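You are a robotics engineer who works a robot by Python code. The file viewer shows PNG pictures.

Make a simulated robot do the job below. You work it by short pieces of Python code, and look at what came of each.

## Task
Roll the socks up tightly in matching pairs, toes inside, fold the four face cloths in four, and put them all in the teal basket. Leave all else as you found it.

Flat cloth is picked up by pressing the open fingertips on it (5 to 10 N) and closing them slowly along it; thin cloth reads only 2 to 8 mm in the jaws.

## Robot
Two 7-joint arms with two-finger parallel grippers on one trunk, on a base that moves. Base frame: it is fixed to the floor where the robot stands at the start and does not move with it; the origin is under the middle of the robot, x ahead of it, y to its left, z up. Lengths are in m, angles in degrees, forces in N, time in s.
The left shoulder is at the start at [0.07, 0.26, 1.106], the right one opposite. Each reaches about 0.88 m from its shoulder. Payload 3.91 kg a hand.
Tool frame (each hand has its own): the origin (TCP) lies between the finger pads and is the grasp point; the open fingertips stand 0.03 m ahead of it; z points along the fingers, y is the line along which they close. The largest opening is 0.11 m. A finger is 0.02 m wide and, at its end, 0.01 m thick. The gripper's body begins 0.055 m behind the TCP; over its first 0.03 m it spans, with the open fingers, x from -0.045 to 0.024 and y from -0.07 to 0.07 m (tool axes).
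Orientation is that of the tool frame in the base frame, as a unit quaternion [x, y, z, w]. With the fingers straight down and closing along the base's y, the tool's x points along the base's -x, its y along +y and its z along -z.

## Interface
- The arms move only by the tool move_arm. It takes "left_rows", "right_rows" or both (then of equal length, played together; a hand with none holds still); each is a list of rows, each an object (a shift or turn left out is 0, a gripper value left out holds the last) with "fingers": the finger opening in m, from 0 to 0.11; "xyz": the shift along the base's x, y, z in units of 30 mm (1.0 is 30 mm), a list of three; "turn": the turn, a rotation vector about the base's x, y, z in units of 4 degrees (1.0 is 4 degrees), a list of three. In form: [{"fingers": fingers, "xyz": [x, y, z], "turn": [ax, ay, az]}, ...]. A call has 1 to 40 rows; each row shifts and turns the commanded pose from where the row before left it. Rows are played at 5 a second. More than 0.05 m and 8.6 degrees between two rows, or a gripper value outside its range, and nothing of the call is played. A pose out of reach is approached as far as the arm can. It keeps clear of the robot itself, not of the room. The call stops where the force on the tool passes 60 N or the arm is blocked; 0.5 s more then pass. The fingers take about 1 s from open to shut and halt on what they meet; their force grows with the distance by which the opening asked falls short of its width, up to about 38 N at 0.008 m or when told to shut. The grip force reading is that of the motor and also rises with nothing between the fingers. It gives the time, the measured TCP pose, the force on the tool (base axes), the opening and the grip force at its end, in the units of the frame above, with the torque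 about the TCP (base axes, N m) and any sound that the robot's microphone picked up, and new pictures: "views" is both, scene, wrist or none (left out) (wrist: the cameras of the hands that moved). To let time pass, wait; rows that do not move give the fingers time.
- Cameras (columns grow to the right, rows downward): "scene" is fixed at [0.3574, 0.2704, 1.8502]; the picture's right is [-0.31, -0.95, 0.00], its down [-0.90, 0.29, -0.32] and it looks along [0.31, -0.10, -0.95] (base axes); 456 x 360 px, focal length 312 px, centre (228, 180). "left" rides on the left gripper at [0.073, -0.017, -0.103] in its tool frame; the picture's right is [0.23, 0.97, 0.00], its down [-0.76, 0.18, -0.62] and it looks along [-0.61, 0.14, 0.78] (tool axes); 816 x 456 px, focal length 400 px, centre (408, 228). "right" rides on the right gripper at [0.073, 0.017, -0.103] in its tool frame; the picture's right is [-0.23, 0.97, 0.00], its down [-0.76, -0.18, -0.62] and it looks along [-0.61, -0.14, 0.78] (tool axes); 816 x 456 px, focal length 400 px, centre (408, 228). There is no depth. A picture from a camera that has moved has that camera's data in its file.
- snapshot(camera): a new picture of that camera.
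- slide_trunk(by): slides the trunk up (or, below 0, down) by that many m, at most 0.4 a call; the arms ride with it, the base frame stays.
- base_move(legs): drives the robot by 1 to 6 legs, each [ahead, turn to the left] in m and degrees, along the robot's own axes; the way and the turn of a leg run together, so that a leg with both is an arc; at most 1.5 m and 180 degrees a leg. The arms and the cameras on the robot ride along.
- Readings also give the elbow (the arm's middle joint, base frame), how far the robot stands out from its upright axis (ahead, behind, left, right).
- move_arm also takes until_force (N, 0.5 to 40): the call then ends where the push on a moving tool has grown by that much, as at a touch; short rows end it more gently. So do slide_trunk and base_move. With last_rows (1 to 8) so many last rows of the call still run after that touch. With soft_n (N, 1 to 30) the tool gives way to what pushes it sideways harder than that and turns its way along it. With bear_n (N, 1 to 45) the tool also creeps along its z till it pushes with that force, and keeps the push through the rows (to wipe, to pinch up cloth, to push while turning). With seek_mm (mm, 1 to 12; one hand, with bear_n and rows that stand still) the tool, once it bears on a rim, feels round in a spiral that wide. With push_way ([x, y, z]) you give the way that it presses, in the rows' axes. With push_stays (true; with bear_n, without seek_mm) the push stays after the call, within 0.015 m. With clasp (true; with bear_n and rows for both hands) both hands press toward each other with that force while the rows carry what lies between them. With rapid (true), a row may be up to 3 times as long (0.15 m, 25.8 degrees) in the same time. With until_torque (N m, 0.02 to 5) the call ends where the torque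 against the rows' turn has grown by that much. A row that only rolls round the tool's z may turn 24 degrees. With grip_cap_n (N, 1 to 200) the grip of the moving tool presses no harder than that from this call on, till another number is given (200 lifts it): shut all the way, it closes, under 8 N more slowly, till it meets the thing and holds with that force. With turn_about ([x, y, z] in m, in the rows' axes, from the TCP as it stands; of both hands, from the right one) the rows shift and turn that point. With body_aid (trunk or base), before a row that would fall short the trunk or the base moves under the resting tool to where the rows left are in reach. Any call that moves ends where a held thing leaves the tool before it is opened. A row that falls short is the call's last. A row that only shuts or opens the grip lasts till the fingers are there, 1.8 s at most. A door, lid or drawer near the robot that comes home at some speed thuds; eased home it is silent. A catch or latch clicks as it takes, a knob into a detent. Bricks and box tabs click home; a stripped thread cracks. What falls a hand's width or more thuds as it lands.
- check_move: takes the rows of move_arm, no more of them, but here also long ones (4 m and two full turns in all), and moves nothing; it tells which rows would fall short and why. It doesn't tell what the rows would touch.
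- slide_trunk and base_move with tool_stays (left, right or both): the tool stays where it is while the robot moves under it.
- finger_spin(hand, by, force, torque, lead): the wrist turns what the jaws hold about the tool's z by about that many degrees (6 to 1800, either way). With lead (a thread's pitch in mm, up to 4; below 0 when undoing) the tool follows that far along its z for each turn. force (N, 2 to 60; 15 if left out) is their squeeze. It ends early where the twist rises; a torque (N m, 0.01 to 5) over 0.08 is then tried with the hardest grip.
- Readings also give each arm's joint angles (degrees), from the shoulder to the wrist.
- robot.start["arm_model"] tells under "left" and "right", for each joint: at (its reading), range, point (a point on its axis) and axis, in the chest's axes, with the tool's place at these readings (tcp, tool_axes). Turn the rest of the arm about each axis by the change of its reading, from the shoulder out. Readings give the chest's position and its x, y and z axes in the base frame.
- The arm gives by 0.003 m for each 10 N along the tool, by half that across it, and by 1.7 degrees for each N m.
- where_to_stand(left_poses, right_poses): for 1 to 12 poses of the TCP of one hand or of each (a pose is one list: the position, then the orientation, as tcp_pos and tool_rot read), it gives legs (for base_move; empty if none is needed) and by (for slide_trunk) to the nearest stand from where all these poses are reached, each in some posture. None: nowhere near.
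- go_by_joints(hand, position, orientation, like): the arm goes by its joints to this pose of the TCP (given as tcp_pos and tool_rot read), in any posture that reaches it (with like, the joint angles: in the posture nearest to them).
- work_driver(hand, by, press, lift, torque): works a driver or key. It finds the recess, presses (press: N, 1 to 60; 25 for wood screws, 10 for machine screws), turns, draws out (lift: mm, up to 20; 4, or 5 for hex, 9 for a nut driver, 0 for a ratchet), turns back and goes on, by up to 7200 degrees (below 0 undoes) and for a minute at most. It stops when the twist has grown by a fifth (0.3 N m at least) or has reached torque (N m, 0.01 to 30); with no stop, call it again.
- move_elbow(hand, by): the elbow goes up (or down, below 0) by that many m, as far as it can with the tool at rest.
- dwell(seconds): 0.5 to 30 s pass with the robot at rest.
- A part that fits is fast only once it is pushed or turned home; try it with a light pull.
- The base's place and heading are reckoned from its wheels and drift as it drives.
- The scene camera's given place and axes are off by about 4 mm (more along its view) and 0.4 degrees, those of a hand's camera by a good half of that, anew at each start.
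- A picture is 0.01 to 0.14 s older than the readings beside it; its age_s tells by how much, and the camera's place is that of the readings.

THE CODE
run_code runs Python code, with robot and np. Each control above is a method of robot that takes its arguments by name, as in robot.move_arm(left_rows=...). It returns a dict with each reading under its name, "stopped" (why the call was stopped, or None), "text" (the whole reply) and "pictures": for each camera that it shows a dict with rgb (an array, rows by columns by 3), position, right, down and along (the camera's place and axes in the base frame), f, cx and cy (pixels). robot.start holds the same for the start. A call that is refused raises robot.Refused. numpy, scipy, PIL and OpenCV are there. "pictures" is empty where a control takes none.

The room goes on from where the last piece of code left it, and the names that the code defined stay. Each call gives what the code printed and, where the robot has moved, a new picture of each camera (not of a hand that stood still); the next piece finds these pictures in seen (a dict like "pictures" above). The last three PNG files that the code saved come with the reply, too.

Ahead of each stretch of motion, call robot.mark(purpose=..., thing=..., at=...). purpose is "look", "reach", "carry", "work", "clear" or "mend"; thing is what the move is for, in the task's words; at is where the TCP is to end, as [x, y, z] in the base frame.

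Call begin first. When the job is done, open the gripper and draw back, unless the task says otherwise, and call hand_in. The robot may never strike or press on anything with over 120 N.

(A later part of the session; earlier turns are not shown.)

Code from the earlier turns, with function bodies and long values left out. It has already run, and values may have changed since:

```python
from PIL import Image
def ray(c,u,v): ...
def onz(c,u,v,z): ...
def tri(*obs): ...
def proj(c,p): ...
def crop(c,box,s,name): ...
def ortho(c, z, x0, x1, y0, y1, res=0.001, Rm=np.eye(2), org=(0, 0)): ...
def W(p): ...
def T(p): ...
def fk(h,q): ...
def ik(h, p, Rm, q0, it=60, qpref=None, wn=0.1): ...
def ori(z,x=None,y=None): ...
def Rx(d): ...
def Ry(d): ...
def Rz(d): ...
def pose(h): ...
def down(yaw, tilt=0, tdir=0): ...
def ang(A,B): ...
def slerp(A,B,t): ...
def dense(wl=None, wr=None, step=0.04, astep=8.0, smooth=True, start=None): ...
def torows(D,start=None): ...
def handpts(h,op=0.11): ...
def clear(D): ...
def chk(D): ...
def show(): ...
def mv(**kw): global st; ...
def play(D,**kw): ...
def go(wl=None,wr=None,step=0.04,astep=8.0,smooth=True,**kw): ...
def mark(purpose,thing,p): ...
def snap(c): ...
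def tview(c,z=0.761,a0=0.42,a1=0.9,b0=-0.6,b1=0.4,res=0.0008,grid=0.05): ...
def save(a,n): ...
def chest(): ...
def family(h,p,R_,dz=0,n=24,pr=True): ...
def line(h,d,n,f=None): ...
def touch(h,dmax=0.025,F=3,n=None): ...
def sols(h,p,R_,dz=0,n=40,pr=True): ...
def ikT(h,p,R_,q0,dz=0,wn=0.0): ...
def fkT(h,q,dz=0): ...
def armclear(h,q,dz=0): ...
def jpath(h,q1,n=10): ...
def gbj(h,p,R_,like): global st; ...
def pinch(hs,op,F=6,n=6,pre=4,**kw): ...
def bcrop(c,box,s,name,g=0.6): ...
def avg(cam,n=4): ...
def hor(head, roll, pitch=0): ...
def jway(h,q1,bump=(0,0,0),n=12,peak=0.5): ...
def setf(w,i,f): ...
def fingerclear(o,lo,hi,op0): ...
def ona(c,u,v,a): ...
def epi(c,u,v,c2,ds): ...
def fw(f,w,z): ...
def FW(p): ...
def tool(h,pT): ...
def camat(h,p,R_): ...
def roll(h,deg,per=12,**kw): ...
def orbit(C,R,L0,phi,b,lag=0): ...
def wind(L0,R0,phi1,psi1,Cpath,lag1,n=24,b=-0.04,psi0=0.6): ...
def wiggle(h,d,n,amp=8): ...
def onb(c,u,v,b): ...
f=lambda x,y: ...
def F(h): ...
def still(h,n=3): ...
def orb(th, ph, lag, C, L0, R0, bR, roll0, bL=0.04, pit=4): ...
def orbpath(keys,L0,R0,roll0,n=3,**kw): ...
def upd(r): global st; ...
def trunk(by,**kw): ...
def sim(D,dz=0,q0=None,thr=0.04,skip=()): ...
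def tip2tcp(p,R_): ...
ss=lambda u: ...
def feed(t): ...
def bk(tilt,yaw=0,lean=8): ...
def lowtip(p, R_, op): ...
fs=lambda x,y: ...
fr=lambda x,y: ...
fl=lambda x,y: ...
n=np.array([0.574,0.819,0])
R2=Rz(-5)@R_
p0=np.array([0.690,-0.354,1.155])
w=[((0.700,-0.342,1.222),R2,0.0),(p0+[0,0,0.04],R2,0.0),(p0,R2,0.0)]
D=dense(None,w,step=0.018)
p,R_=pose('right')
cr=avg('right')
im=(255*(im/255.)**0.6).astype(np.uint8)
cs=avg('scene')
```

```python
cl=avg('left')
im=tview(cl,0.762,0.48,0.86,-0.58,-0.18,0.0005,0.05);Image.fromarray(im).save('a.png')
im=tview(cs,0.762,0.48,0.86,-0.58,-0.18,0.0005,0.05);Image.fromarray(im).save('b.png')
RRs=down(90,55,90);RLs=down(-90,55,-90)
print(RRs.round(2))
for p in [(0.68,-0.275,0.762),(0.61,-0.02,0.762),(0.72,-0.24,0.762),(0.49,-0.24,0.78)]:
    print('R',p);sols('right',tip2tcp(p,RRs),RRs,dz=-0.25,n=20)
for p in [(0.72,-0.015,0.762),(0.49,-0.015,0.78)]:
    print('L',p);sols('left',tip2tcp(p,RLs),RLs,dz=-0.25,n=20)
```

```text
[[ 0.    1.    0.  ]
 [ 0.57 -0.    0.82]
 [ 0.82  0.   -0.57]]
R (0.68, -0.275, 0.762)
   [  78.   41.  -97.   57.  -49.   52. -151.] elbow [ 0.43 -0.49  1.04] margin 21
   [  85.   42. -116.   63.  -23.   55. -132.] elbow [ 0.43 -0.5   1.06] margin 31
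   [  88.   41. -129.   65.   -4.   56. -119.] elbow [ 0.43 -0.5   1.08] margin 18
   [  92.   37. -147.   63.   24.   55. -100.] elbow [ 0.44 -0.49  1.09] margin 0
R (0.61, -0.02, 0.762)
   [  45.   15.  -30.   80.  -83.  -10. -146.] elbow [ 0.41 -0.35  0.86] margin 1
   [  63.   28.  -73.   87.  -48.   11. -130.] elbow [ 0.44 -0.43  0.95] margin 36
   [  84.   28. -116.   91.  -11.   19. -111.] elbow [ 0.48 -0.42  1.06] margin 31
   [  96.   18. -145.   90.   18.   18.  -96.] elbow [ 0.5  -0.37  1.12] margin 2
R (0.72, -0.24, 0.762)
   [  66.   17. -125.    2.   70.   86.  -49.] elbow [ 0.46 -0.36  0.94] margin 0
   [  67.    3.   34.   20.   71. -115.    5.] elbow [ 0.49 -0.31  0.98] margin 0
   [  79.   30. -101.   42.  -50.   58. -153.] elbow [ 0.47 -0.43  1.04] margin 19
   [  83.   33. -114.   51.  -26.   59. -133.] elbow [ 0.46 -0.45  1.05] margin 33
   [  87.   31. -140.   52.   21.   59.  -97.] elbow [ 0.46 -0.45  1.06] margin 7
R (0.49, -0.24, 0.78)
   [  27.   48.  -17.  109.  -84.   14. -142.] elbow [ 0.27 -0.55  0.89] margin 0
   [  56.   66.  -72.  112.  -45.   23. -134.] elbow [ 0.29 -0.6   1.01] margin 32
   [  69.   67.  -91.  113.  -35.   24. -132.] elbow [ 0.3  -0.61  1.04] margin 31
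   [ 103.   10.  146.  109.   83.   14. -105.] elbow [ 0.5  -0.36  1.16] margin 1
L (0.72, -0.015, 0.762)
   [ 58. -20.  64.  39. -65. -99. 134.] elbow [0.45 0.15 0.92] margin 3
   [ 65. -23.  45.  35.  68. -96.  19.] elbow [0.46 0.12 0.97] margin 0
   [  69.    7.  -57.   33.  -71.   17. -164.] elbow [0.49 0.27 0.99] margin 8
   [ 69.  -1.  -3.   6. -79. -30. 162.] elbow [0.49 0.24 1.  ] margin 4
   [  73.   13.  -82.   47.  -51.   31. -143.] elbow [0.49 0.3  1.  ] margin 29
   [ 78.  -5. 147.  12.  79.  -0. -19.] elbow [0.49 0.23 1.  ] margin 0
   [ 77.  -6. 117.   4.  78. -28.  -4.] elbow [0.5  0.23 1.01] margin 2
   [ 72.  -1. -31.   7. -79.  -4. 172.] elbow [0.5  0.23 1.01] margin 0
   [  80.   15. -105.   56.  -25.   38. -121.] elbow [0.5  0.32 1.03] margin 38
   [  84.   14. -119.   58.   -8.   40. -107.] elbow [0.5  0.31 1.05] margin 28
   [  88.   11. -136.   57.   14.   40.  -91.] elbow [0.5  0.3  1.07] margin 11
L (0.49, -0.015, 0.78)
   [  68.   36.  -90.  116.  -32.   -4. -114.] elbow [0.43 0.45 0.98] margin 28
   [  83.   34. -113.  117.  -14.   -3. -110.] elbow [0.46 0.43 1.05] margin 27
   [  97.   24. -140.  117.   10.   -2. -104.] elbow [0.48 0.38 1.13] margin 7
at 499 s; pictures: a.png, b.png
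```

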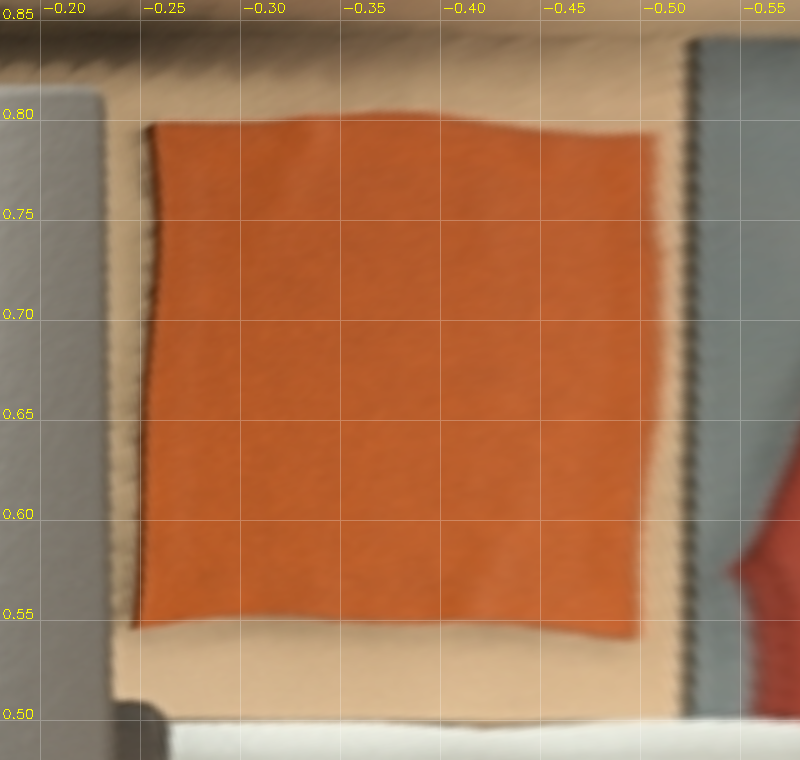

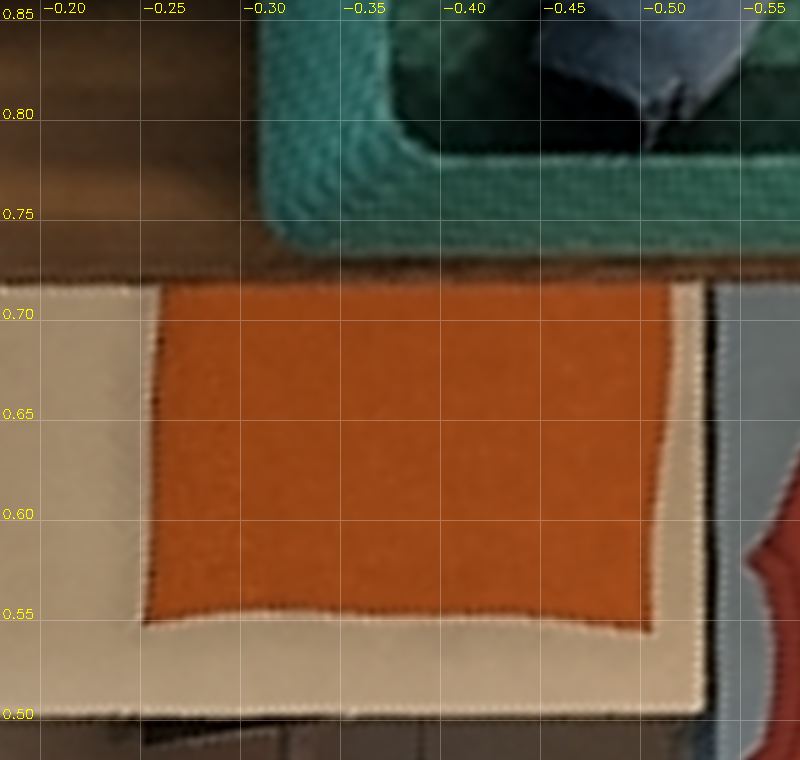

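```python
p,R_=pose('right')
Rm=down(40,20,70)
wA=[((0.60,-0.30,1.265),slerp(R_,RRs,0.3),None),((0.50,-0.28,1.23),slerp(R_,RRs,0.65),0.10),((0.48,-0.27,1.14),RRs,0.10)]
DA=dense(None,wA);print(clear(DA));qA=sim(DA)
pP=tip2tcp((0.672,-0.285,0.763),RRs)
wB=[((0.56,-0.29,0.835),RRs,0.10),(pP+[-0.02,0,0.03],RRs,0.10),(pP+[0,0,0.008],RRs,0.10)]
DB=dense(None,wB,start={'right':(np.array([0.48,-0.27,0.89]),RRs)});sim(DB,dz=-0.25,q0=qA)
```

```text
{}
right q [ 107.   70. -126.  121.  -25.   29. -121.] el [ 0.28 -0.62  1.38] err 0.0 margin 12 {'bFront': (0.018, 2)}
right q [  88.   43. -124.   67.  -14.   56. -126.] el [ 0.42 -0.51  1.08] err 0.0 margin 21 {'table': (0.009, 5)}
at 499 s; pictures: none, as the robot has not moved
```

```python
mark('reach','orange face cloth',pP)
play(DA)
trunk(-0.25)
DB=dense(None,wB,step=0.035);print(clear(DB));sim(DB)
play(DB)
show()
```

```text
> ["right joints allow a turn about the tool's z of: [290.0, -50.0]"]
  > ['trunk travel left (down, up): [-0.615, 0.325]']
{}
right q [  88.   43. -122.   67.  -16.   56. -128.] el [ 0.42 -0.51  1.08] err 0.0 margin 24 {'table': (0.009, 6)}
  > ["right joints allow a turn about the tool's z of: [350.0, -70.0]"]
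left p [0.4378 0.1419 0.9511] z [ 0.01 -1.    0.  ] x [0.01 0.   1.  ] op 0.019 gf 0.1 F [-0.3 -2.3  1.6] q [67.0, 68.3, -95.1, 129.7, 2.4, 28.3, -116.3] el [0.28 0.59 1.04]
right p [ 0.6717 -0.3031  0.7955] z [-0.01  0.82 -0.57] x [-0.    0.57  0.82] op 0.1003 gf 0.0 F [ 0.2 -0.8 -0.6] q [87.1, 43.3, -120.7, 66.0, -18.8, 56.3, -129.4] el [ 0.42 -0.51  1.07]
t 508.6 chest z 1.106 stopped None []
at 509 s; pictures: scene, right, left
```

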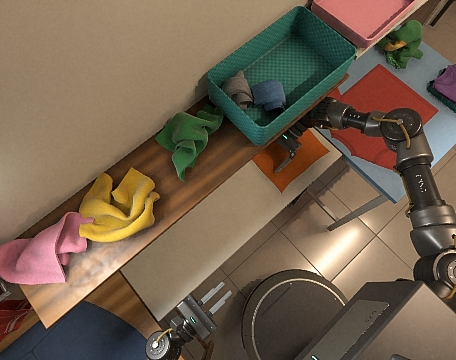

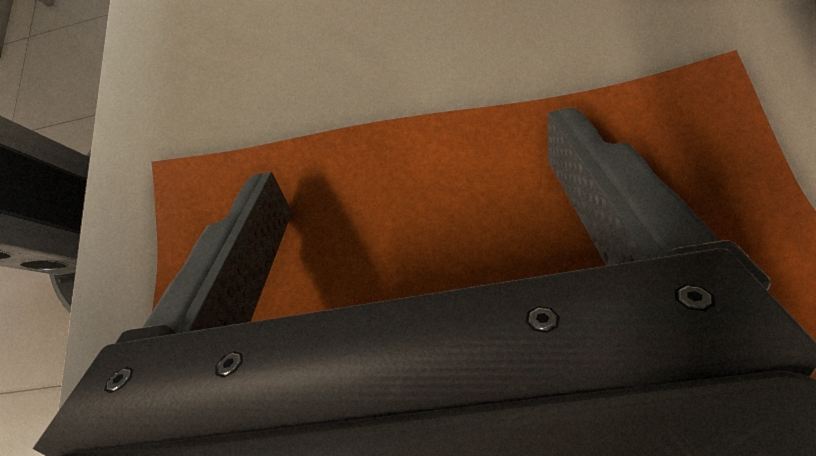

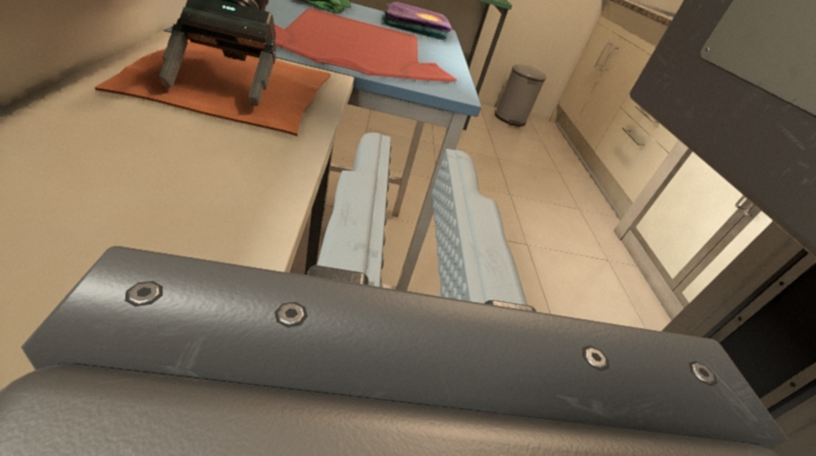

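```python
p,R_=pose('right');d=np.array([-0.070,0.25,0])
mark('work','orange face cloth',p+d+[0,0,-0.008])
r=touch('right',0.014,F=2.5);print(r['stopped']);show()
rows=[{}]
for s in np.diff(0.5-0.5*np.cos(np.linspace(0,np.pi,17))):
    rows.append({'xyz':[float(x) for x in W(d*s)/0.03],'turn':[0,0,float(1.5*s/4)]})
r=mv(right_rows=rows,bear_n=4,push_way=[0,0,-1]);show()
cs=avg('scene');cr=avg('right');cl=avg('left')
Image.fromarray(tview(cs,0.762,0.42,0.78,-0.35,0.1,0.0005,0.05)).save('a.png')
Image.fromarray(tview(cl,0.762,0.42,0.78,-0.35,0.1,0.0005,0.05)).save('b.png')
```

```text
> ["right joints allow a turn about the tool's z of: [350.0, -70.0]", "stopped in row 6 (right hand): the force on the tool changed by as much as was asked; the commanded pose now lies on the row's line, as far along as the tool got"]
stopped in row 6 (right hand): the force on the tool changed by as much as was asked; the commanded pose now lies on the row's line, as far along as the tool got
left p [0.4375 0.1419 0.951 ] z [ 0.01 -1.    0.  ] x [0.01 0.   1.  ] op 0.019 gf 0.1 F [-0.7 -1.4  1. ] q [67.0, 68.3, -95.2, 129.7, 2.4, 28.4, -116.3] el [0.28 0.59 1.04]
right p [ 0.6722 -0.3035  0.7892] z [-0.    0.82 -0.57] x [-0.    0.57  0.82] op 0.1003 gf 0.1 F [ 0.4 -0.8  1. ] q [86.2, 43.0, -120.7, 65.2, -18.3, 56.3, -129.6] el [ 0.42 -0.51  1.07]
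t 510.3 chest z 1.1059 stopped stopped in row 6 (right hand): the force on the tool changed by as much as was asked; the commanded pose now lies on the row's line, as far along as the tool got []
  > ["right joints allow a turn about the tool's z of: [310.0, -70.0]"]
left p [0.4375 0.1418 0.951 ] z [ 0.01 -1.    0.  ] x [0.01 0.   1.  ] op 0.019 gf 0.0 F [-0.5 -1.7  1.2] q [67.0, 68.3, -95.2, 129.7, 2.4, 28.4, -116.3] el [0.28 0.59 1.04]
right p [ 0.6019 -0.0537  0.7886] z [-0.02  0.82 -0.57] x [-0.02  0.57  0.82] op 0.1003 gf 0.1 F [ 0.5 -1.8  2.7] q [81.6, 30.6, -110.0, 91.6, -17.5, 20.1, -115.6] el [ 0.46 -0.44  1.05]
t 514.1 chest z 1.106 stopped None []
at 514 s; pictures: scene, right, a.png, b.png
```

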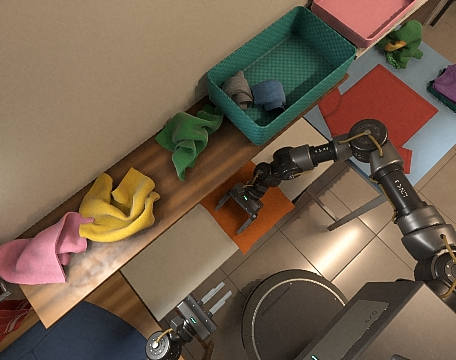

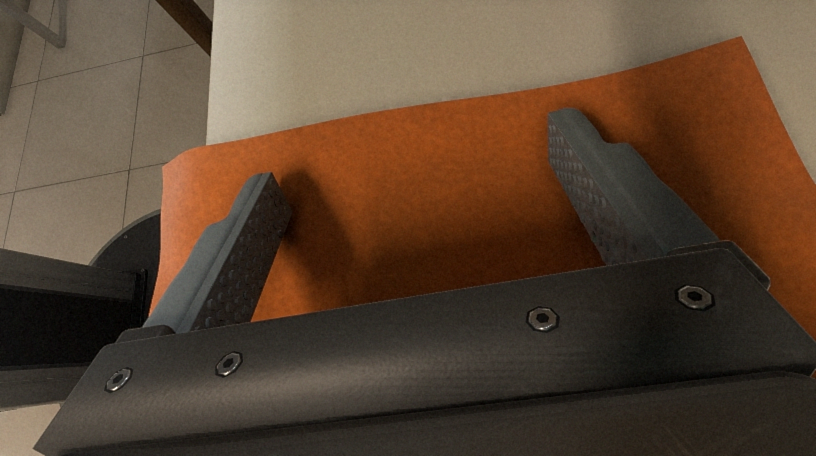

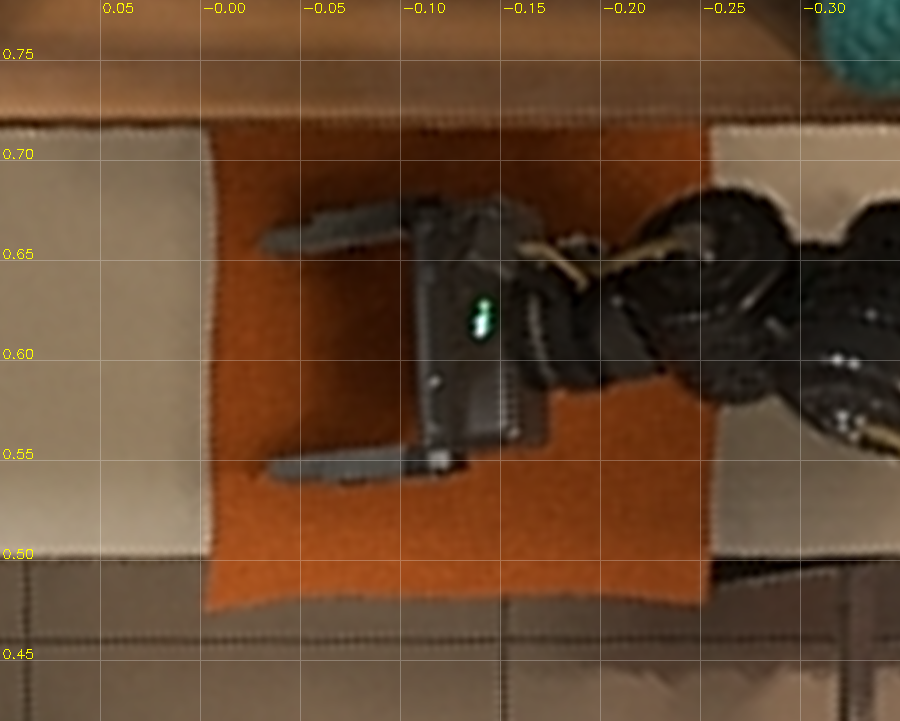

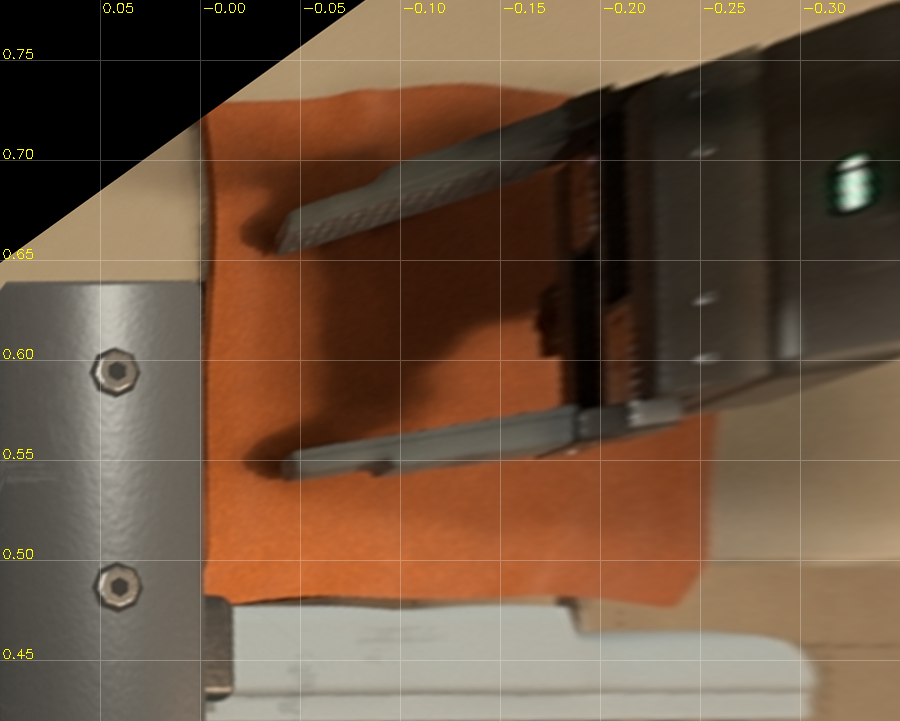

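```python
ZC=0.764
cL=np.array([0.707,-0.018,ZC]);cR=np.array([0.708,-0.241,ZC])
pL1=tip2tcp(cL,RLs);pR1=tip2tcp(cR,RRs);p,R_=pose('right')
wl=[((0.47,0.13,0.92),slerp(pose('left')[1],RLs,0.4),0.03),((0.62,0.06,0.85),RLs,0.03),(pL1+[-0.01,0.005,0.03],RLs,0.03),(pL1+[0,0,0.012],RLs,0.03)]
wr=[(p+[0,0,0.025],R_,0.10),((0.66,-0.19,0.83),RRs,0.03),(pR1+[-0.005,0.005,0.03],RRs,0.03),(pR1+[0,0,0.012],RRs,0.03)]
D=dense(wl,wr,step=0.035);print(clear(D));sim(D)
mark('reach','orange face cloth',pR1)
play(D);show()
cl=avg('left');cr=avg('right')
a=tview(cl,ZC,0.66,0.78,-0.08,0.04,0.0002,0.01);b=tview(cr,ZC,0.66,0.78,-0.30,-0.18,0.0002,0.01)
Image.fromarray(np.hstack([a,b[:a.shape[0]]])).save('a.png')
```

```text
{}
left q [  81.   17. -103.   62.  -26.   35. -120.] el [0.49 0.33 1.04] err 0.0 margin 16 {'table': (0.014, 10)}
right q [  86.   36. -117.   59.  -20.   57. -127.] el [ 0.45 -0.47  1.07] err 0.0 margin 30 {'table': (0.014, 10)}
  > ["left joints allow a turn about the tool's z of: [90.0, -340.0]", "right joints allow a turn about the tool's z of: [360.0, -80.0]"]
left p [0.7069 0.0008 0.8019] z [ 0.   -0.82 -0.57] x [ 0.   -0.57  0.82] op 0.0303 gf 0.0 F [-0.8 -1.6  0.8] q [80.4, 17.4, -102.7, 62.1, -26.9, 34.2, -120.2] el [0.49 0.33 1.04]
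right p [ 0.7072 -0.2594  0.8001] z [ 0.    0.82 -0.58] x [-0.    0.58  0.82] op 0.0303 gf 0.1 F [ 0.4 -0.8 -0.3] q [85.4, 36.2, -116.8, 59.1, -21.2, 56.0, -128.0] el [ 0.45 -0.47  1.07]
t 517.1 chest z 1.1064 stopped None []
at 517 s; pictures: scene, right, left, a.png
```

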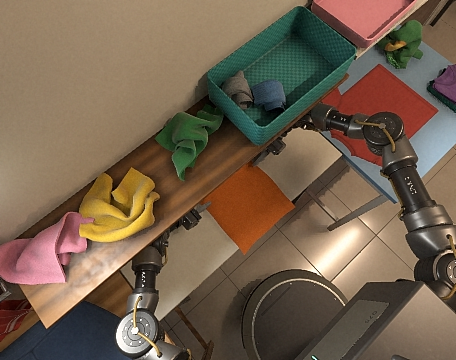

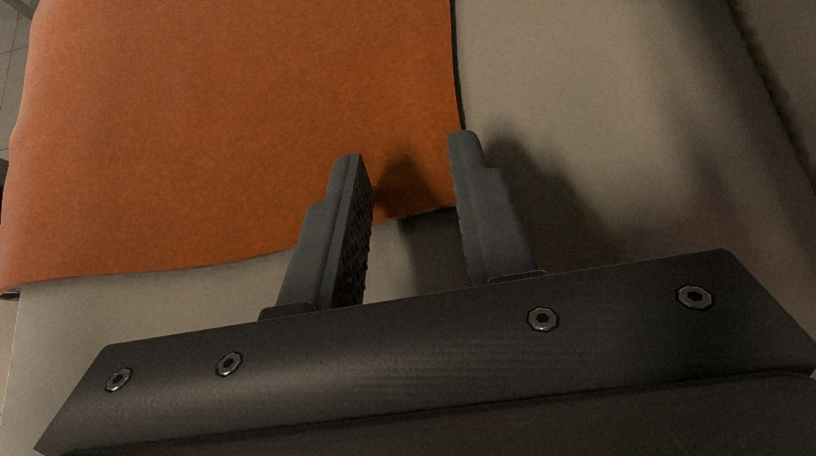

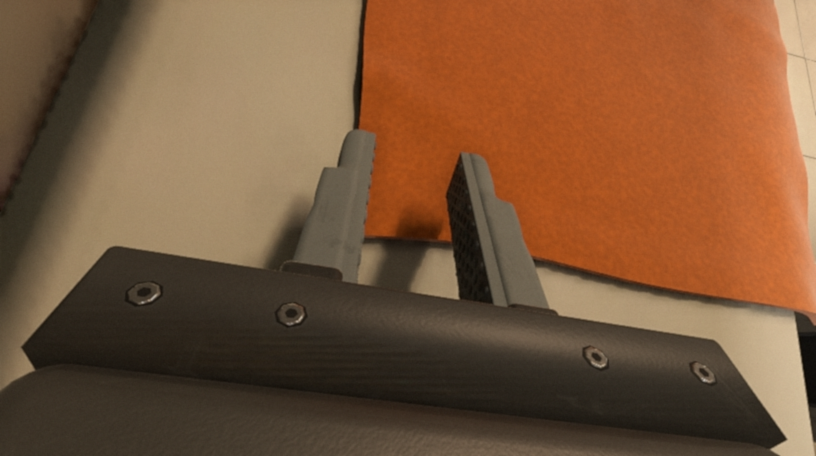

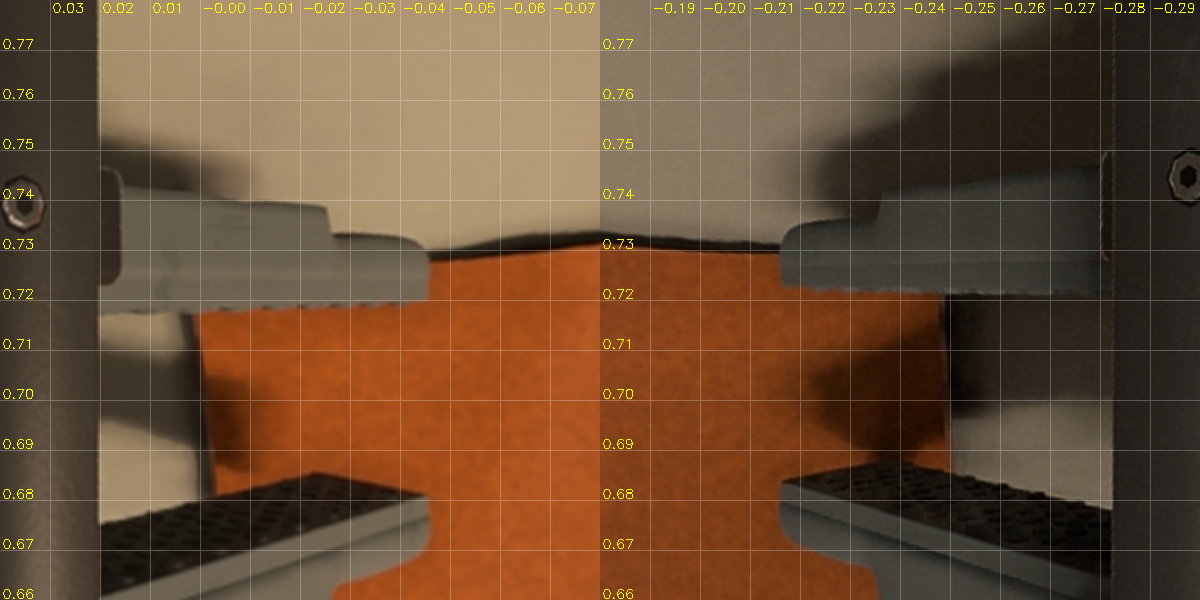

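```python
pL1=tip2tcp((0.7035,-0.016,ZC+0.003),RLs);pR1=tip2tcp((0.7045,-0.235,ZC+0.003),RRs)
go([(pL1,RLs,0.03)],[(pR1,RRs,0.03)],step=0.006)
mark('work','orange face cloth',pR1)
pinch(('left','right'),0.03,F=6,n=5,pre=3);show()
```

```text
> ["left joints allow a turn about the tool's z of: [90.0, -340.0]", "right joints allow a turn about the tool's z of: [360.0, -80.0]"]
  > ["left joints allow a turn about the tool's z of: [90.0, -350.0]", "right joints allow a turn about the tool's z of: [360.0, -80.0]"]
left p [0.7032 0.0022 0.7888] z [ 0.   -0.82 -0.57] x [-0.   -0.57  0.82] op 0.0034 gf 38.3 F [-1.4 -1.9  6.3] q [79.1, 17.3, -103.2, 61.4, -26.0, 34.4, -121.1] el [0.49 0.33 1.03]
right p [ 0.7049 -0.2536  0.7884] z [-0.01  0.82 -0.57] x [0.   0.57 0.82] op 0.0034 gf 38.0 F [ 0.4 -0.7  4.7] q [83.8, 35.2, -116.6, 57.8, -20.4, 56.4, -128.0] el [ 0.45 -0.47  1.06]
t 520.6 chest z 1.1064 stopped None []
at 521 s; pictures: scene, right, left
```

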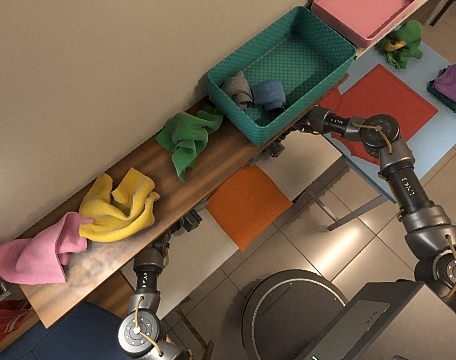

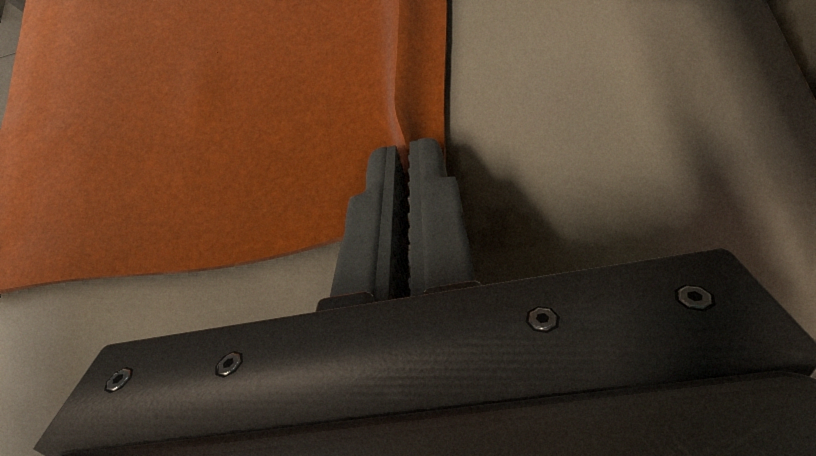

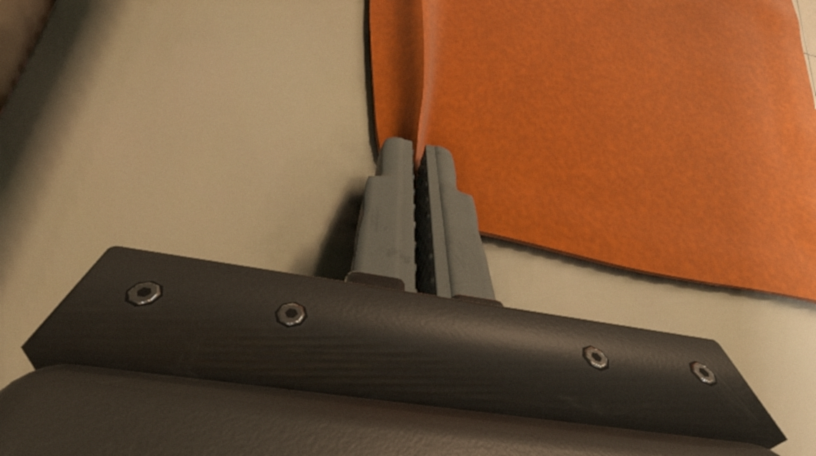

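```python
cs=avg('scene');Image.fromarray(tview(cs,0.763,0.42,0.78,-0.35,0.1,0.0005,0.05)).save('a.png')
def tipof(h):
    p,R_=pose(h);return p+R_@np.array([-0.01,0,0.03])
print(tipof('left'),tipof('right'))
def foldpath(keys,bL,bR,RL0,RR0):
    wl=[];wr=[]
    for a,z,rot in keys:
        Rl=Ry(-rot)@RL0;Rr_=Ry(-rot)@RR0
        wl.append((tip2tcp((a,bL,z),Rl),Rl,None));wr.append((tip2tcp((a,bR,z),Rr_),Rr_,None))
    return wl,wr
bL,bR=tipof('left')[1],tipof('right')[1]
keys=[(0.688,0.7655,0),(0.67,0.80,3),(0.62,0.835,12),(0.565,0.83,22),(0.525,0.80,30),(0.516,0.778,32)]
wl,wr=foldpath(keys,bL,bR,RLs,RRs);D=dense(wl,wr,step=0.015);print(len(D['left']),clear(D));sim(D);print(wr[-1][1].round(2))
```

```text
[ 0.7033 -0.0167  0.7634] [ 0.7046 -0.2347  0.763 ]
18 {('left', 'table'): (0.027, 0), ('right', 'table'): (0.027, 0)}
left q [  68.   37. -104.  122.   -7.  -24. -148.] el [0.42 0.45 0.98] err 0.0 margin 22 {'table': (0.006, 0)}
right q [  80.   69. -120.  119.   -3.    9. -158.] el [ 0.29 -0.61  1.06] err 0.0 margin 14 {'table': (0.005, 0)}
[[-0.43  0.85  0.3 ]
 [ 0.57 -0.    0.82]
 [ 0.69  0.53 -0.49]]
at 521 s; pictures: a.png
```

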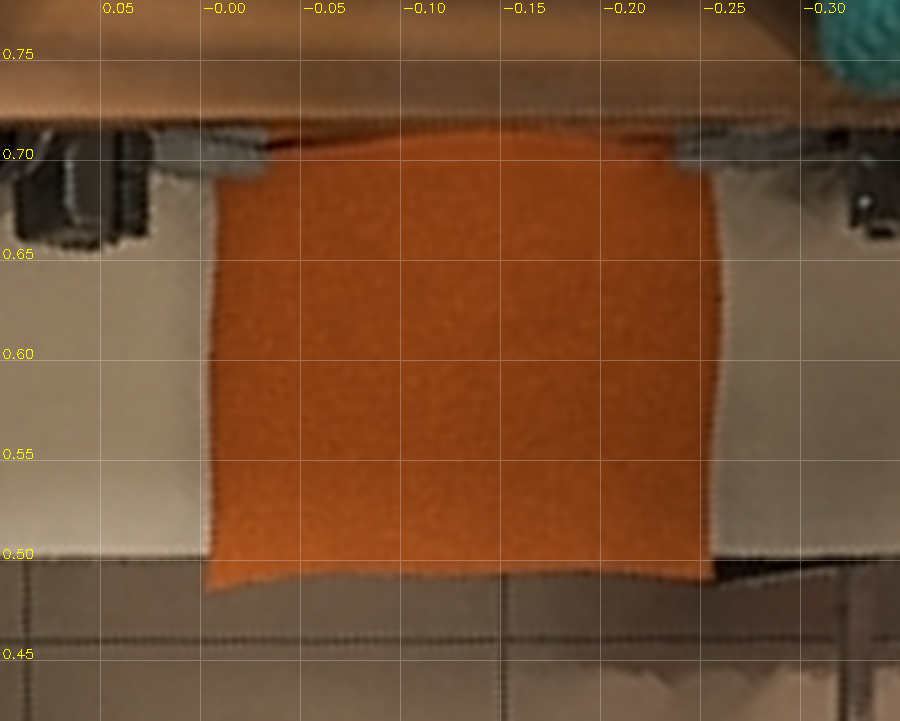

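```python
keys=[(0.697,0.7645,0),(0.688,0.7655,0),(0.675,0.795,3),(0.625,0.835,12),(0.57,0.83,22),(0.538,0.80,30)]
wl,wr=foldpath(keys,bL,bR,RLs,RRs)
mark('work','orange face cloth',wr[-1][0])
D1=dense(wl[:2],wr[:2],step=0.005);D2=dense(wl[2:],wr[2:],step=0.016,start={'left':wl[1][:2],'right':wr[1][:2]})
play({h:D1[h]+D2[h] for h in D1});show()
cs=avg('scene');Image.fromarray(tview(cs,0.763,0.42,0.78,-0.35,0.1,0.0005,0.05)).save('a.png')
```

```text
> ["left joints allow a turn about the tool's z of: [30.0, -320.0]", "right joints allow a turn about the tool's z of: [320.0, -20.0]"]
left p [0.526  0.0028 0.8193] z [ 0.28 -0.82 -0.5 ] x [-0.41 -0.57  0.71] op 0.0034 gf 38.5 F [-0.3 -2.   1.3] q [72.4, 37.1, -101.7, 119.8, -12.1, -20.1, -141.0] el [0.43 0.45 1.  ]
right p [ 0.5257 -0.2539  0.8181] z [ 0.29  0.82 -0.5 ] x [-0.41  0.58  0.71] op 0.0034 gf 38.4 F [ 0.3  0.2 -0.6] q [83.1, 67.7, -116.2, 117.3, -7.9, 11.4, -152.4] el [ 0.3  -0.61  1.07]
t 524.6 chest z 1.1064 stopped None []
at 525 s; pictures: scene, right, left, a.png
```

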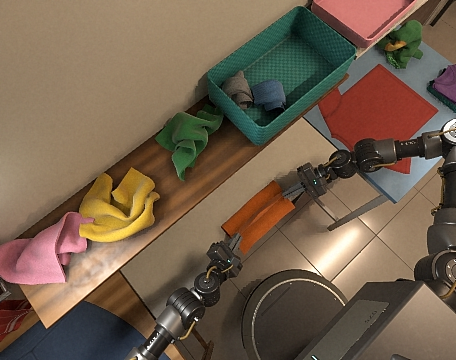

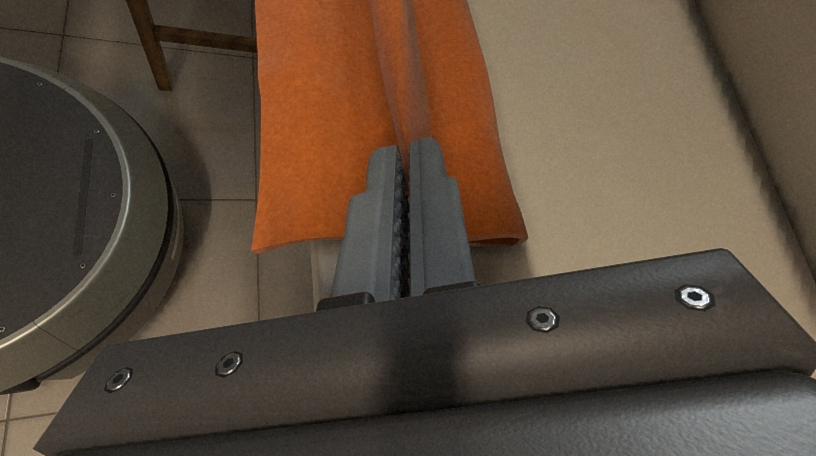

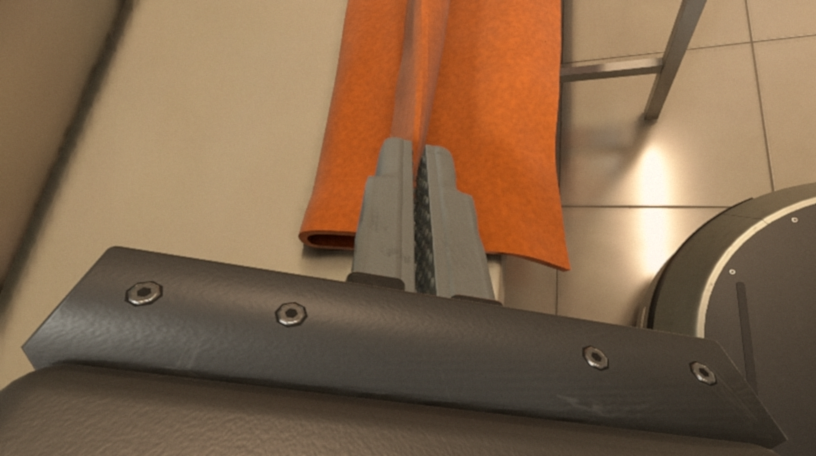

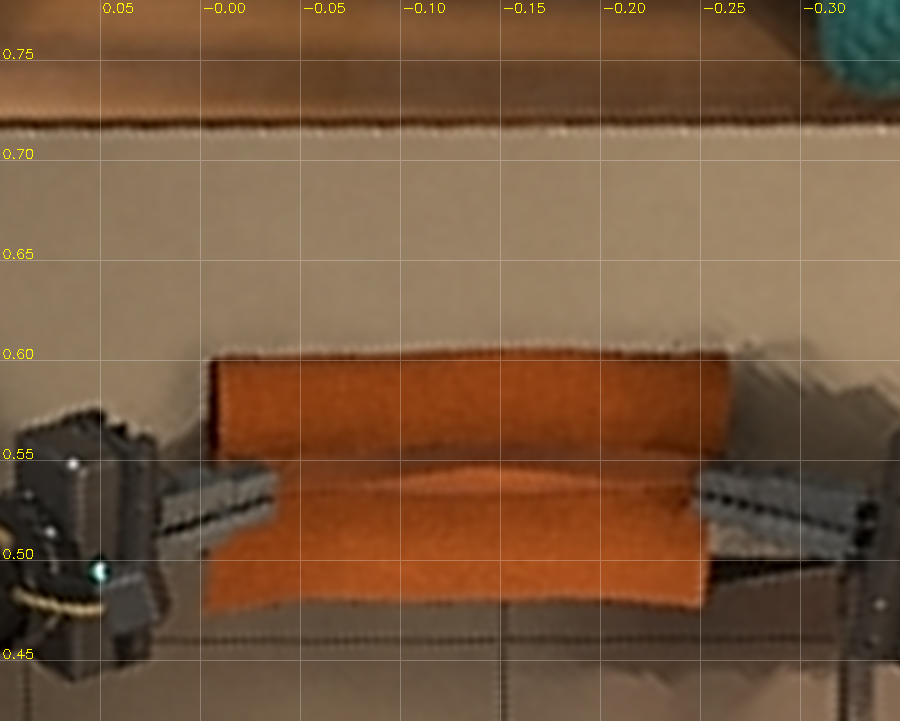

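```python
keys=[(0.524,0.785,36),(0.516,0.774,40)]
wl,wr=foldpath(keys,bL+0.001,bR-0.001,RLs,RRs);D=dense(wl,wr,step=0.01,astep=4);print(clear(D));sim(D)
for h in D:
    for f in (0.012,0.024,0.024):D[h].append([D[h][-1][0],D[h][-1][1],f])
play(D);show()
cs=avg('scene');Image.fromarray(tview(cs,0.767,0.42,0.70,-0.35,0.1,0.0005,0.05)).save('a.png')
```

```text
{('left', 'table'): (0.029, 3), ('right', 'table'): (0.029, 3)}
left q [  63.   38. -103.  123.   -0.  -27. -162.] el [0.41 0.46 0.96] err 0.0 margin 10 {'table': (0.01, 3)}
right q [  75.   70. -118.  120.    3.    7. -167.] el [ 0.28 -0.62  1.05] err 0.0 margin 5 {'table': (0.01, 3)}
  > ["left joints allow a turn about the tool's z of: [10.0, -340.0]", "right joints allow a turn about the tool's z of: [340.0, 0.0]"]
left p [0.4995 0.0034 0.7937] z [ 0.37 -0.82 -0.44] x [-0.52 -0.57  0.63] op 0.0235 gf 0.0 F [-0.6 -1.6  1.6] q [63.8, 38.1, -103.7, 123.0, 0.2, -27.7, -161.4] el [0.41 0.46 0.96]
right p [ 0.4993 -0.2547  0.7938] z [ 0.37  0.82 -0.43] x [-0.52  0.57  0.63] op 0.0241 gf 0.1 F [ 0.4 -0.7  0. ] q [77.0, 69.5, -120.9, 120.1, 4.4, 7.5, -167.0] el [ 0.28 -0.62  1.05]
t 535.8 chest z 1.1058 stopped None []
at 536 s; pictures: scene, right, left, a.png
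```

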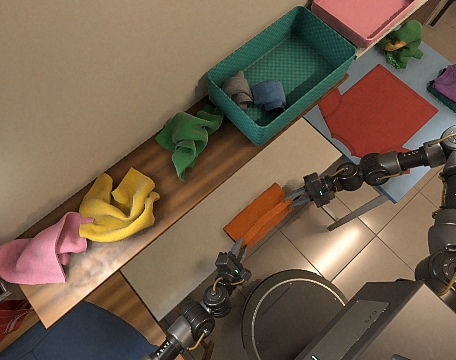

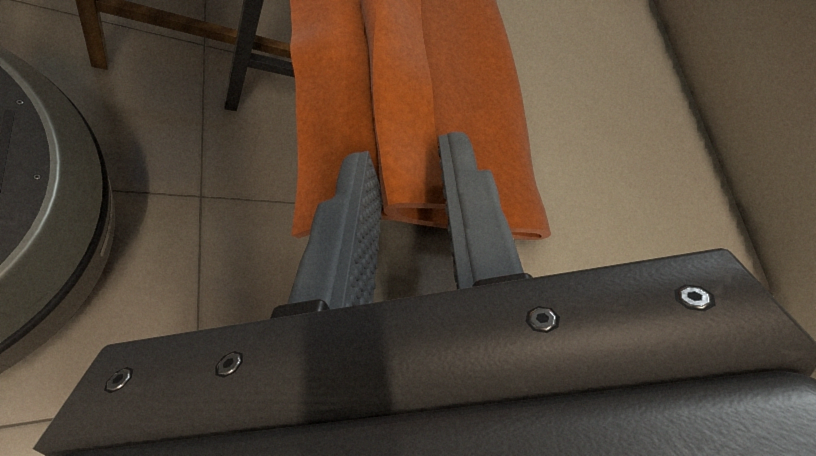

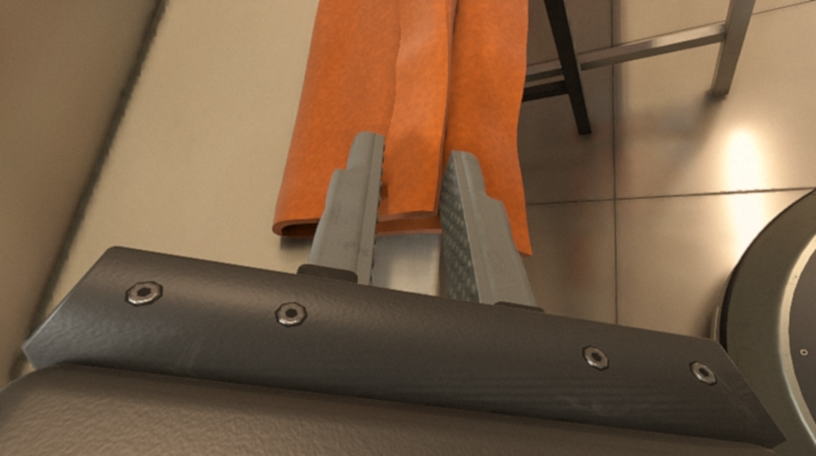

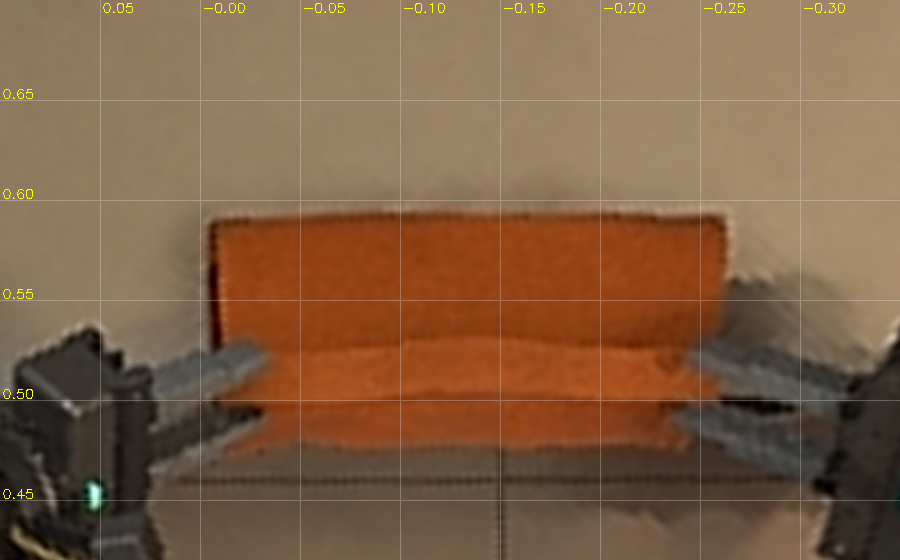

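```python
cl=avg('left');cr=avg('right')
bcrop(cl,(260,90,560,290),3.5,'l.png',0.7);bcrop(cr,(270,90,570,290),3.5,'r.png',0.6)
print(r['text'][:1500])
```

```text
clock: 514.1
left_tcp_pos: [0.3452, 0.3039, 0.951]
left_tool_rot: [0.593, -0.384, 0.592, 0.388]
left_wrist_force: [0.2, -1.8, 1.2]
left_moment: [0.2, -0.01, 0.03]
left_opening: 0.019
left_finger_force: 0.0
left_joint angles: [67.0, 68.3, -95.2, 129.7, 2.4, 28.4, -116.3]
left_elbow: [0.026, 0.652, 1.037]
right_tcp_pos: [0.5737, 0.1897, 0.7886]
right_tool_rot: [0.475, 0.748, 0.249, -0.391]
right_wrist_force: [1.2, -1.4, 2.7]
right_moment: [0.1, 0.15, 0.05]
right_opening: 0.1003
right_finger_force: 0.1
right_joint angles: [81.6, 30.6, -110.0, 91.6, -17.5, 20.1, -115.6]
right_elbow: [0.601, -0.219, 1.046]
right joints allow a turn about the tool's z of: [310.0, -70.0]
trunk travel left (down, up): [-0.616, 0.324]
robot x, y, heading: [0.0601, 0.0106, 23.6]
stands out: [0.61, 0.28, 0.67, 0.51]
chest position: [0.0591, 0.0125, 1.106]
chest axes: [[0.9174, 0.398, 0.0], [-0.398, 0.9174, 0.0], [0.0, 0.0, 1.0]]
at 536 s; pictures: l.png, r.png
```

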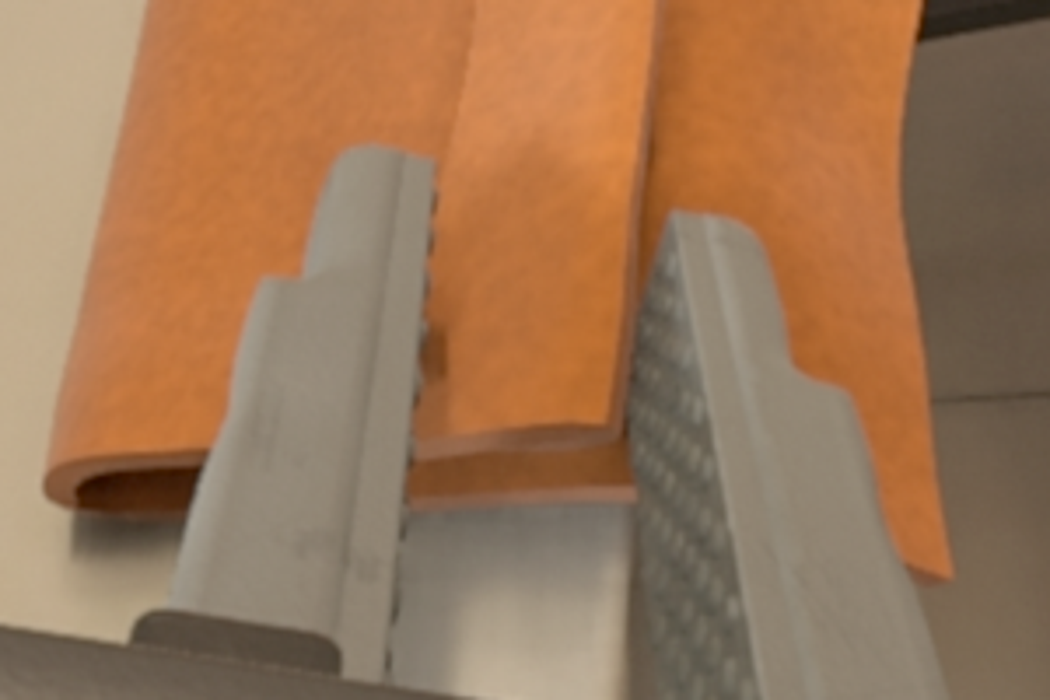

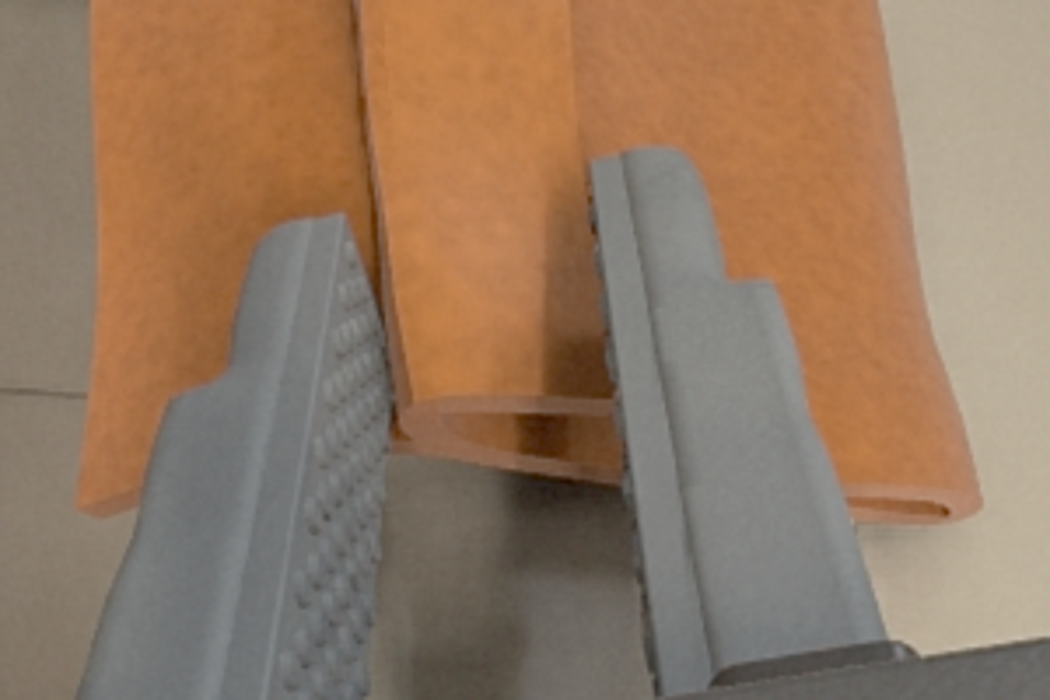

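```python
def farpad(h,a,z,rot,op,b):
    R_=Ry(-rot)@(RLs if h=='left' else RRs);u=Ry(-rot)@np.array([1.,0,0])
    return (tip2tcp(np.array([a,b,z])-u*op/2,R_),R_,op)
keys=[(0.531,0.790,28,0.035),(0.540,0.782,8,0.06),(0.540,0.7678,0,0.06)]
wl=[farpad('left',*k,-0.018) for k in keys];wr=[farpad('right',*k,-0.236) for k in keys]
D=dense(wl,wr,step=0.01,astep=7);print(clear(D),len(D['left']))
mark('mend','orange face cloth',wr[-1][0])
play(D)
keys=[(0.505,0.7678,0,0.06)]
wl=[farpad('left',*k,-0.018) for k in keys];wr=[farpad('right',*k,-0.236) for k in keys]
go(wl,wr,step=0.007);show()
cs=avg('scene');Image.fromarray(tview(cs,0.767,0.42,0.70,-0.35,0.1,0.0005,0.05)).save('a.png')
```

```text
{('left', 'table'): (0.028, 5), ('right', 'table'): (0.028, 5)} 6
  > ["left joints allow a turn about the tool's z of: [60.0, -290.0]", "right joints allow a turn about the tool's z of: [310.0, -40.0]"]
  > ["left joints allow a turn about the tool's z of: [60.0, -290.0]", "right joints allow a turn about the tool's z of: [300.0, -40.0]"]
left p [0.4747 0.0009 0.7934] z [ 0.   -0.82 -0.57] x [ 0.   -0.57  0.82] op 0.0595 gf 0.0 F [-1.1 -2.3  1.3] q [73.7, 35.4, -103.1, 118.0, -21.4, -5.9, -113.1] el [0.44 0.44 1.01]
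right p [ 0.4755 -0.2548  0.7929] z [-0.    0.82 -0.57] x [0.   0.57 0.82] op 0.0602 gf 0.0 F [ 0.6 -0.6  0.4] q [85.2, 65.1, -117.9, 114.9, -20.8, 23.6, -130.0] el [ 0.31 -0.6   1.08]
t 539.1 chest z 1.1057 stopped None []
at 540 s; pictures: scene, right, left, a.png
```

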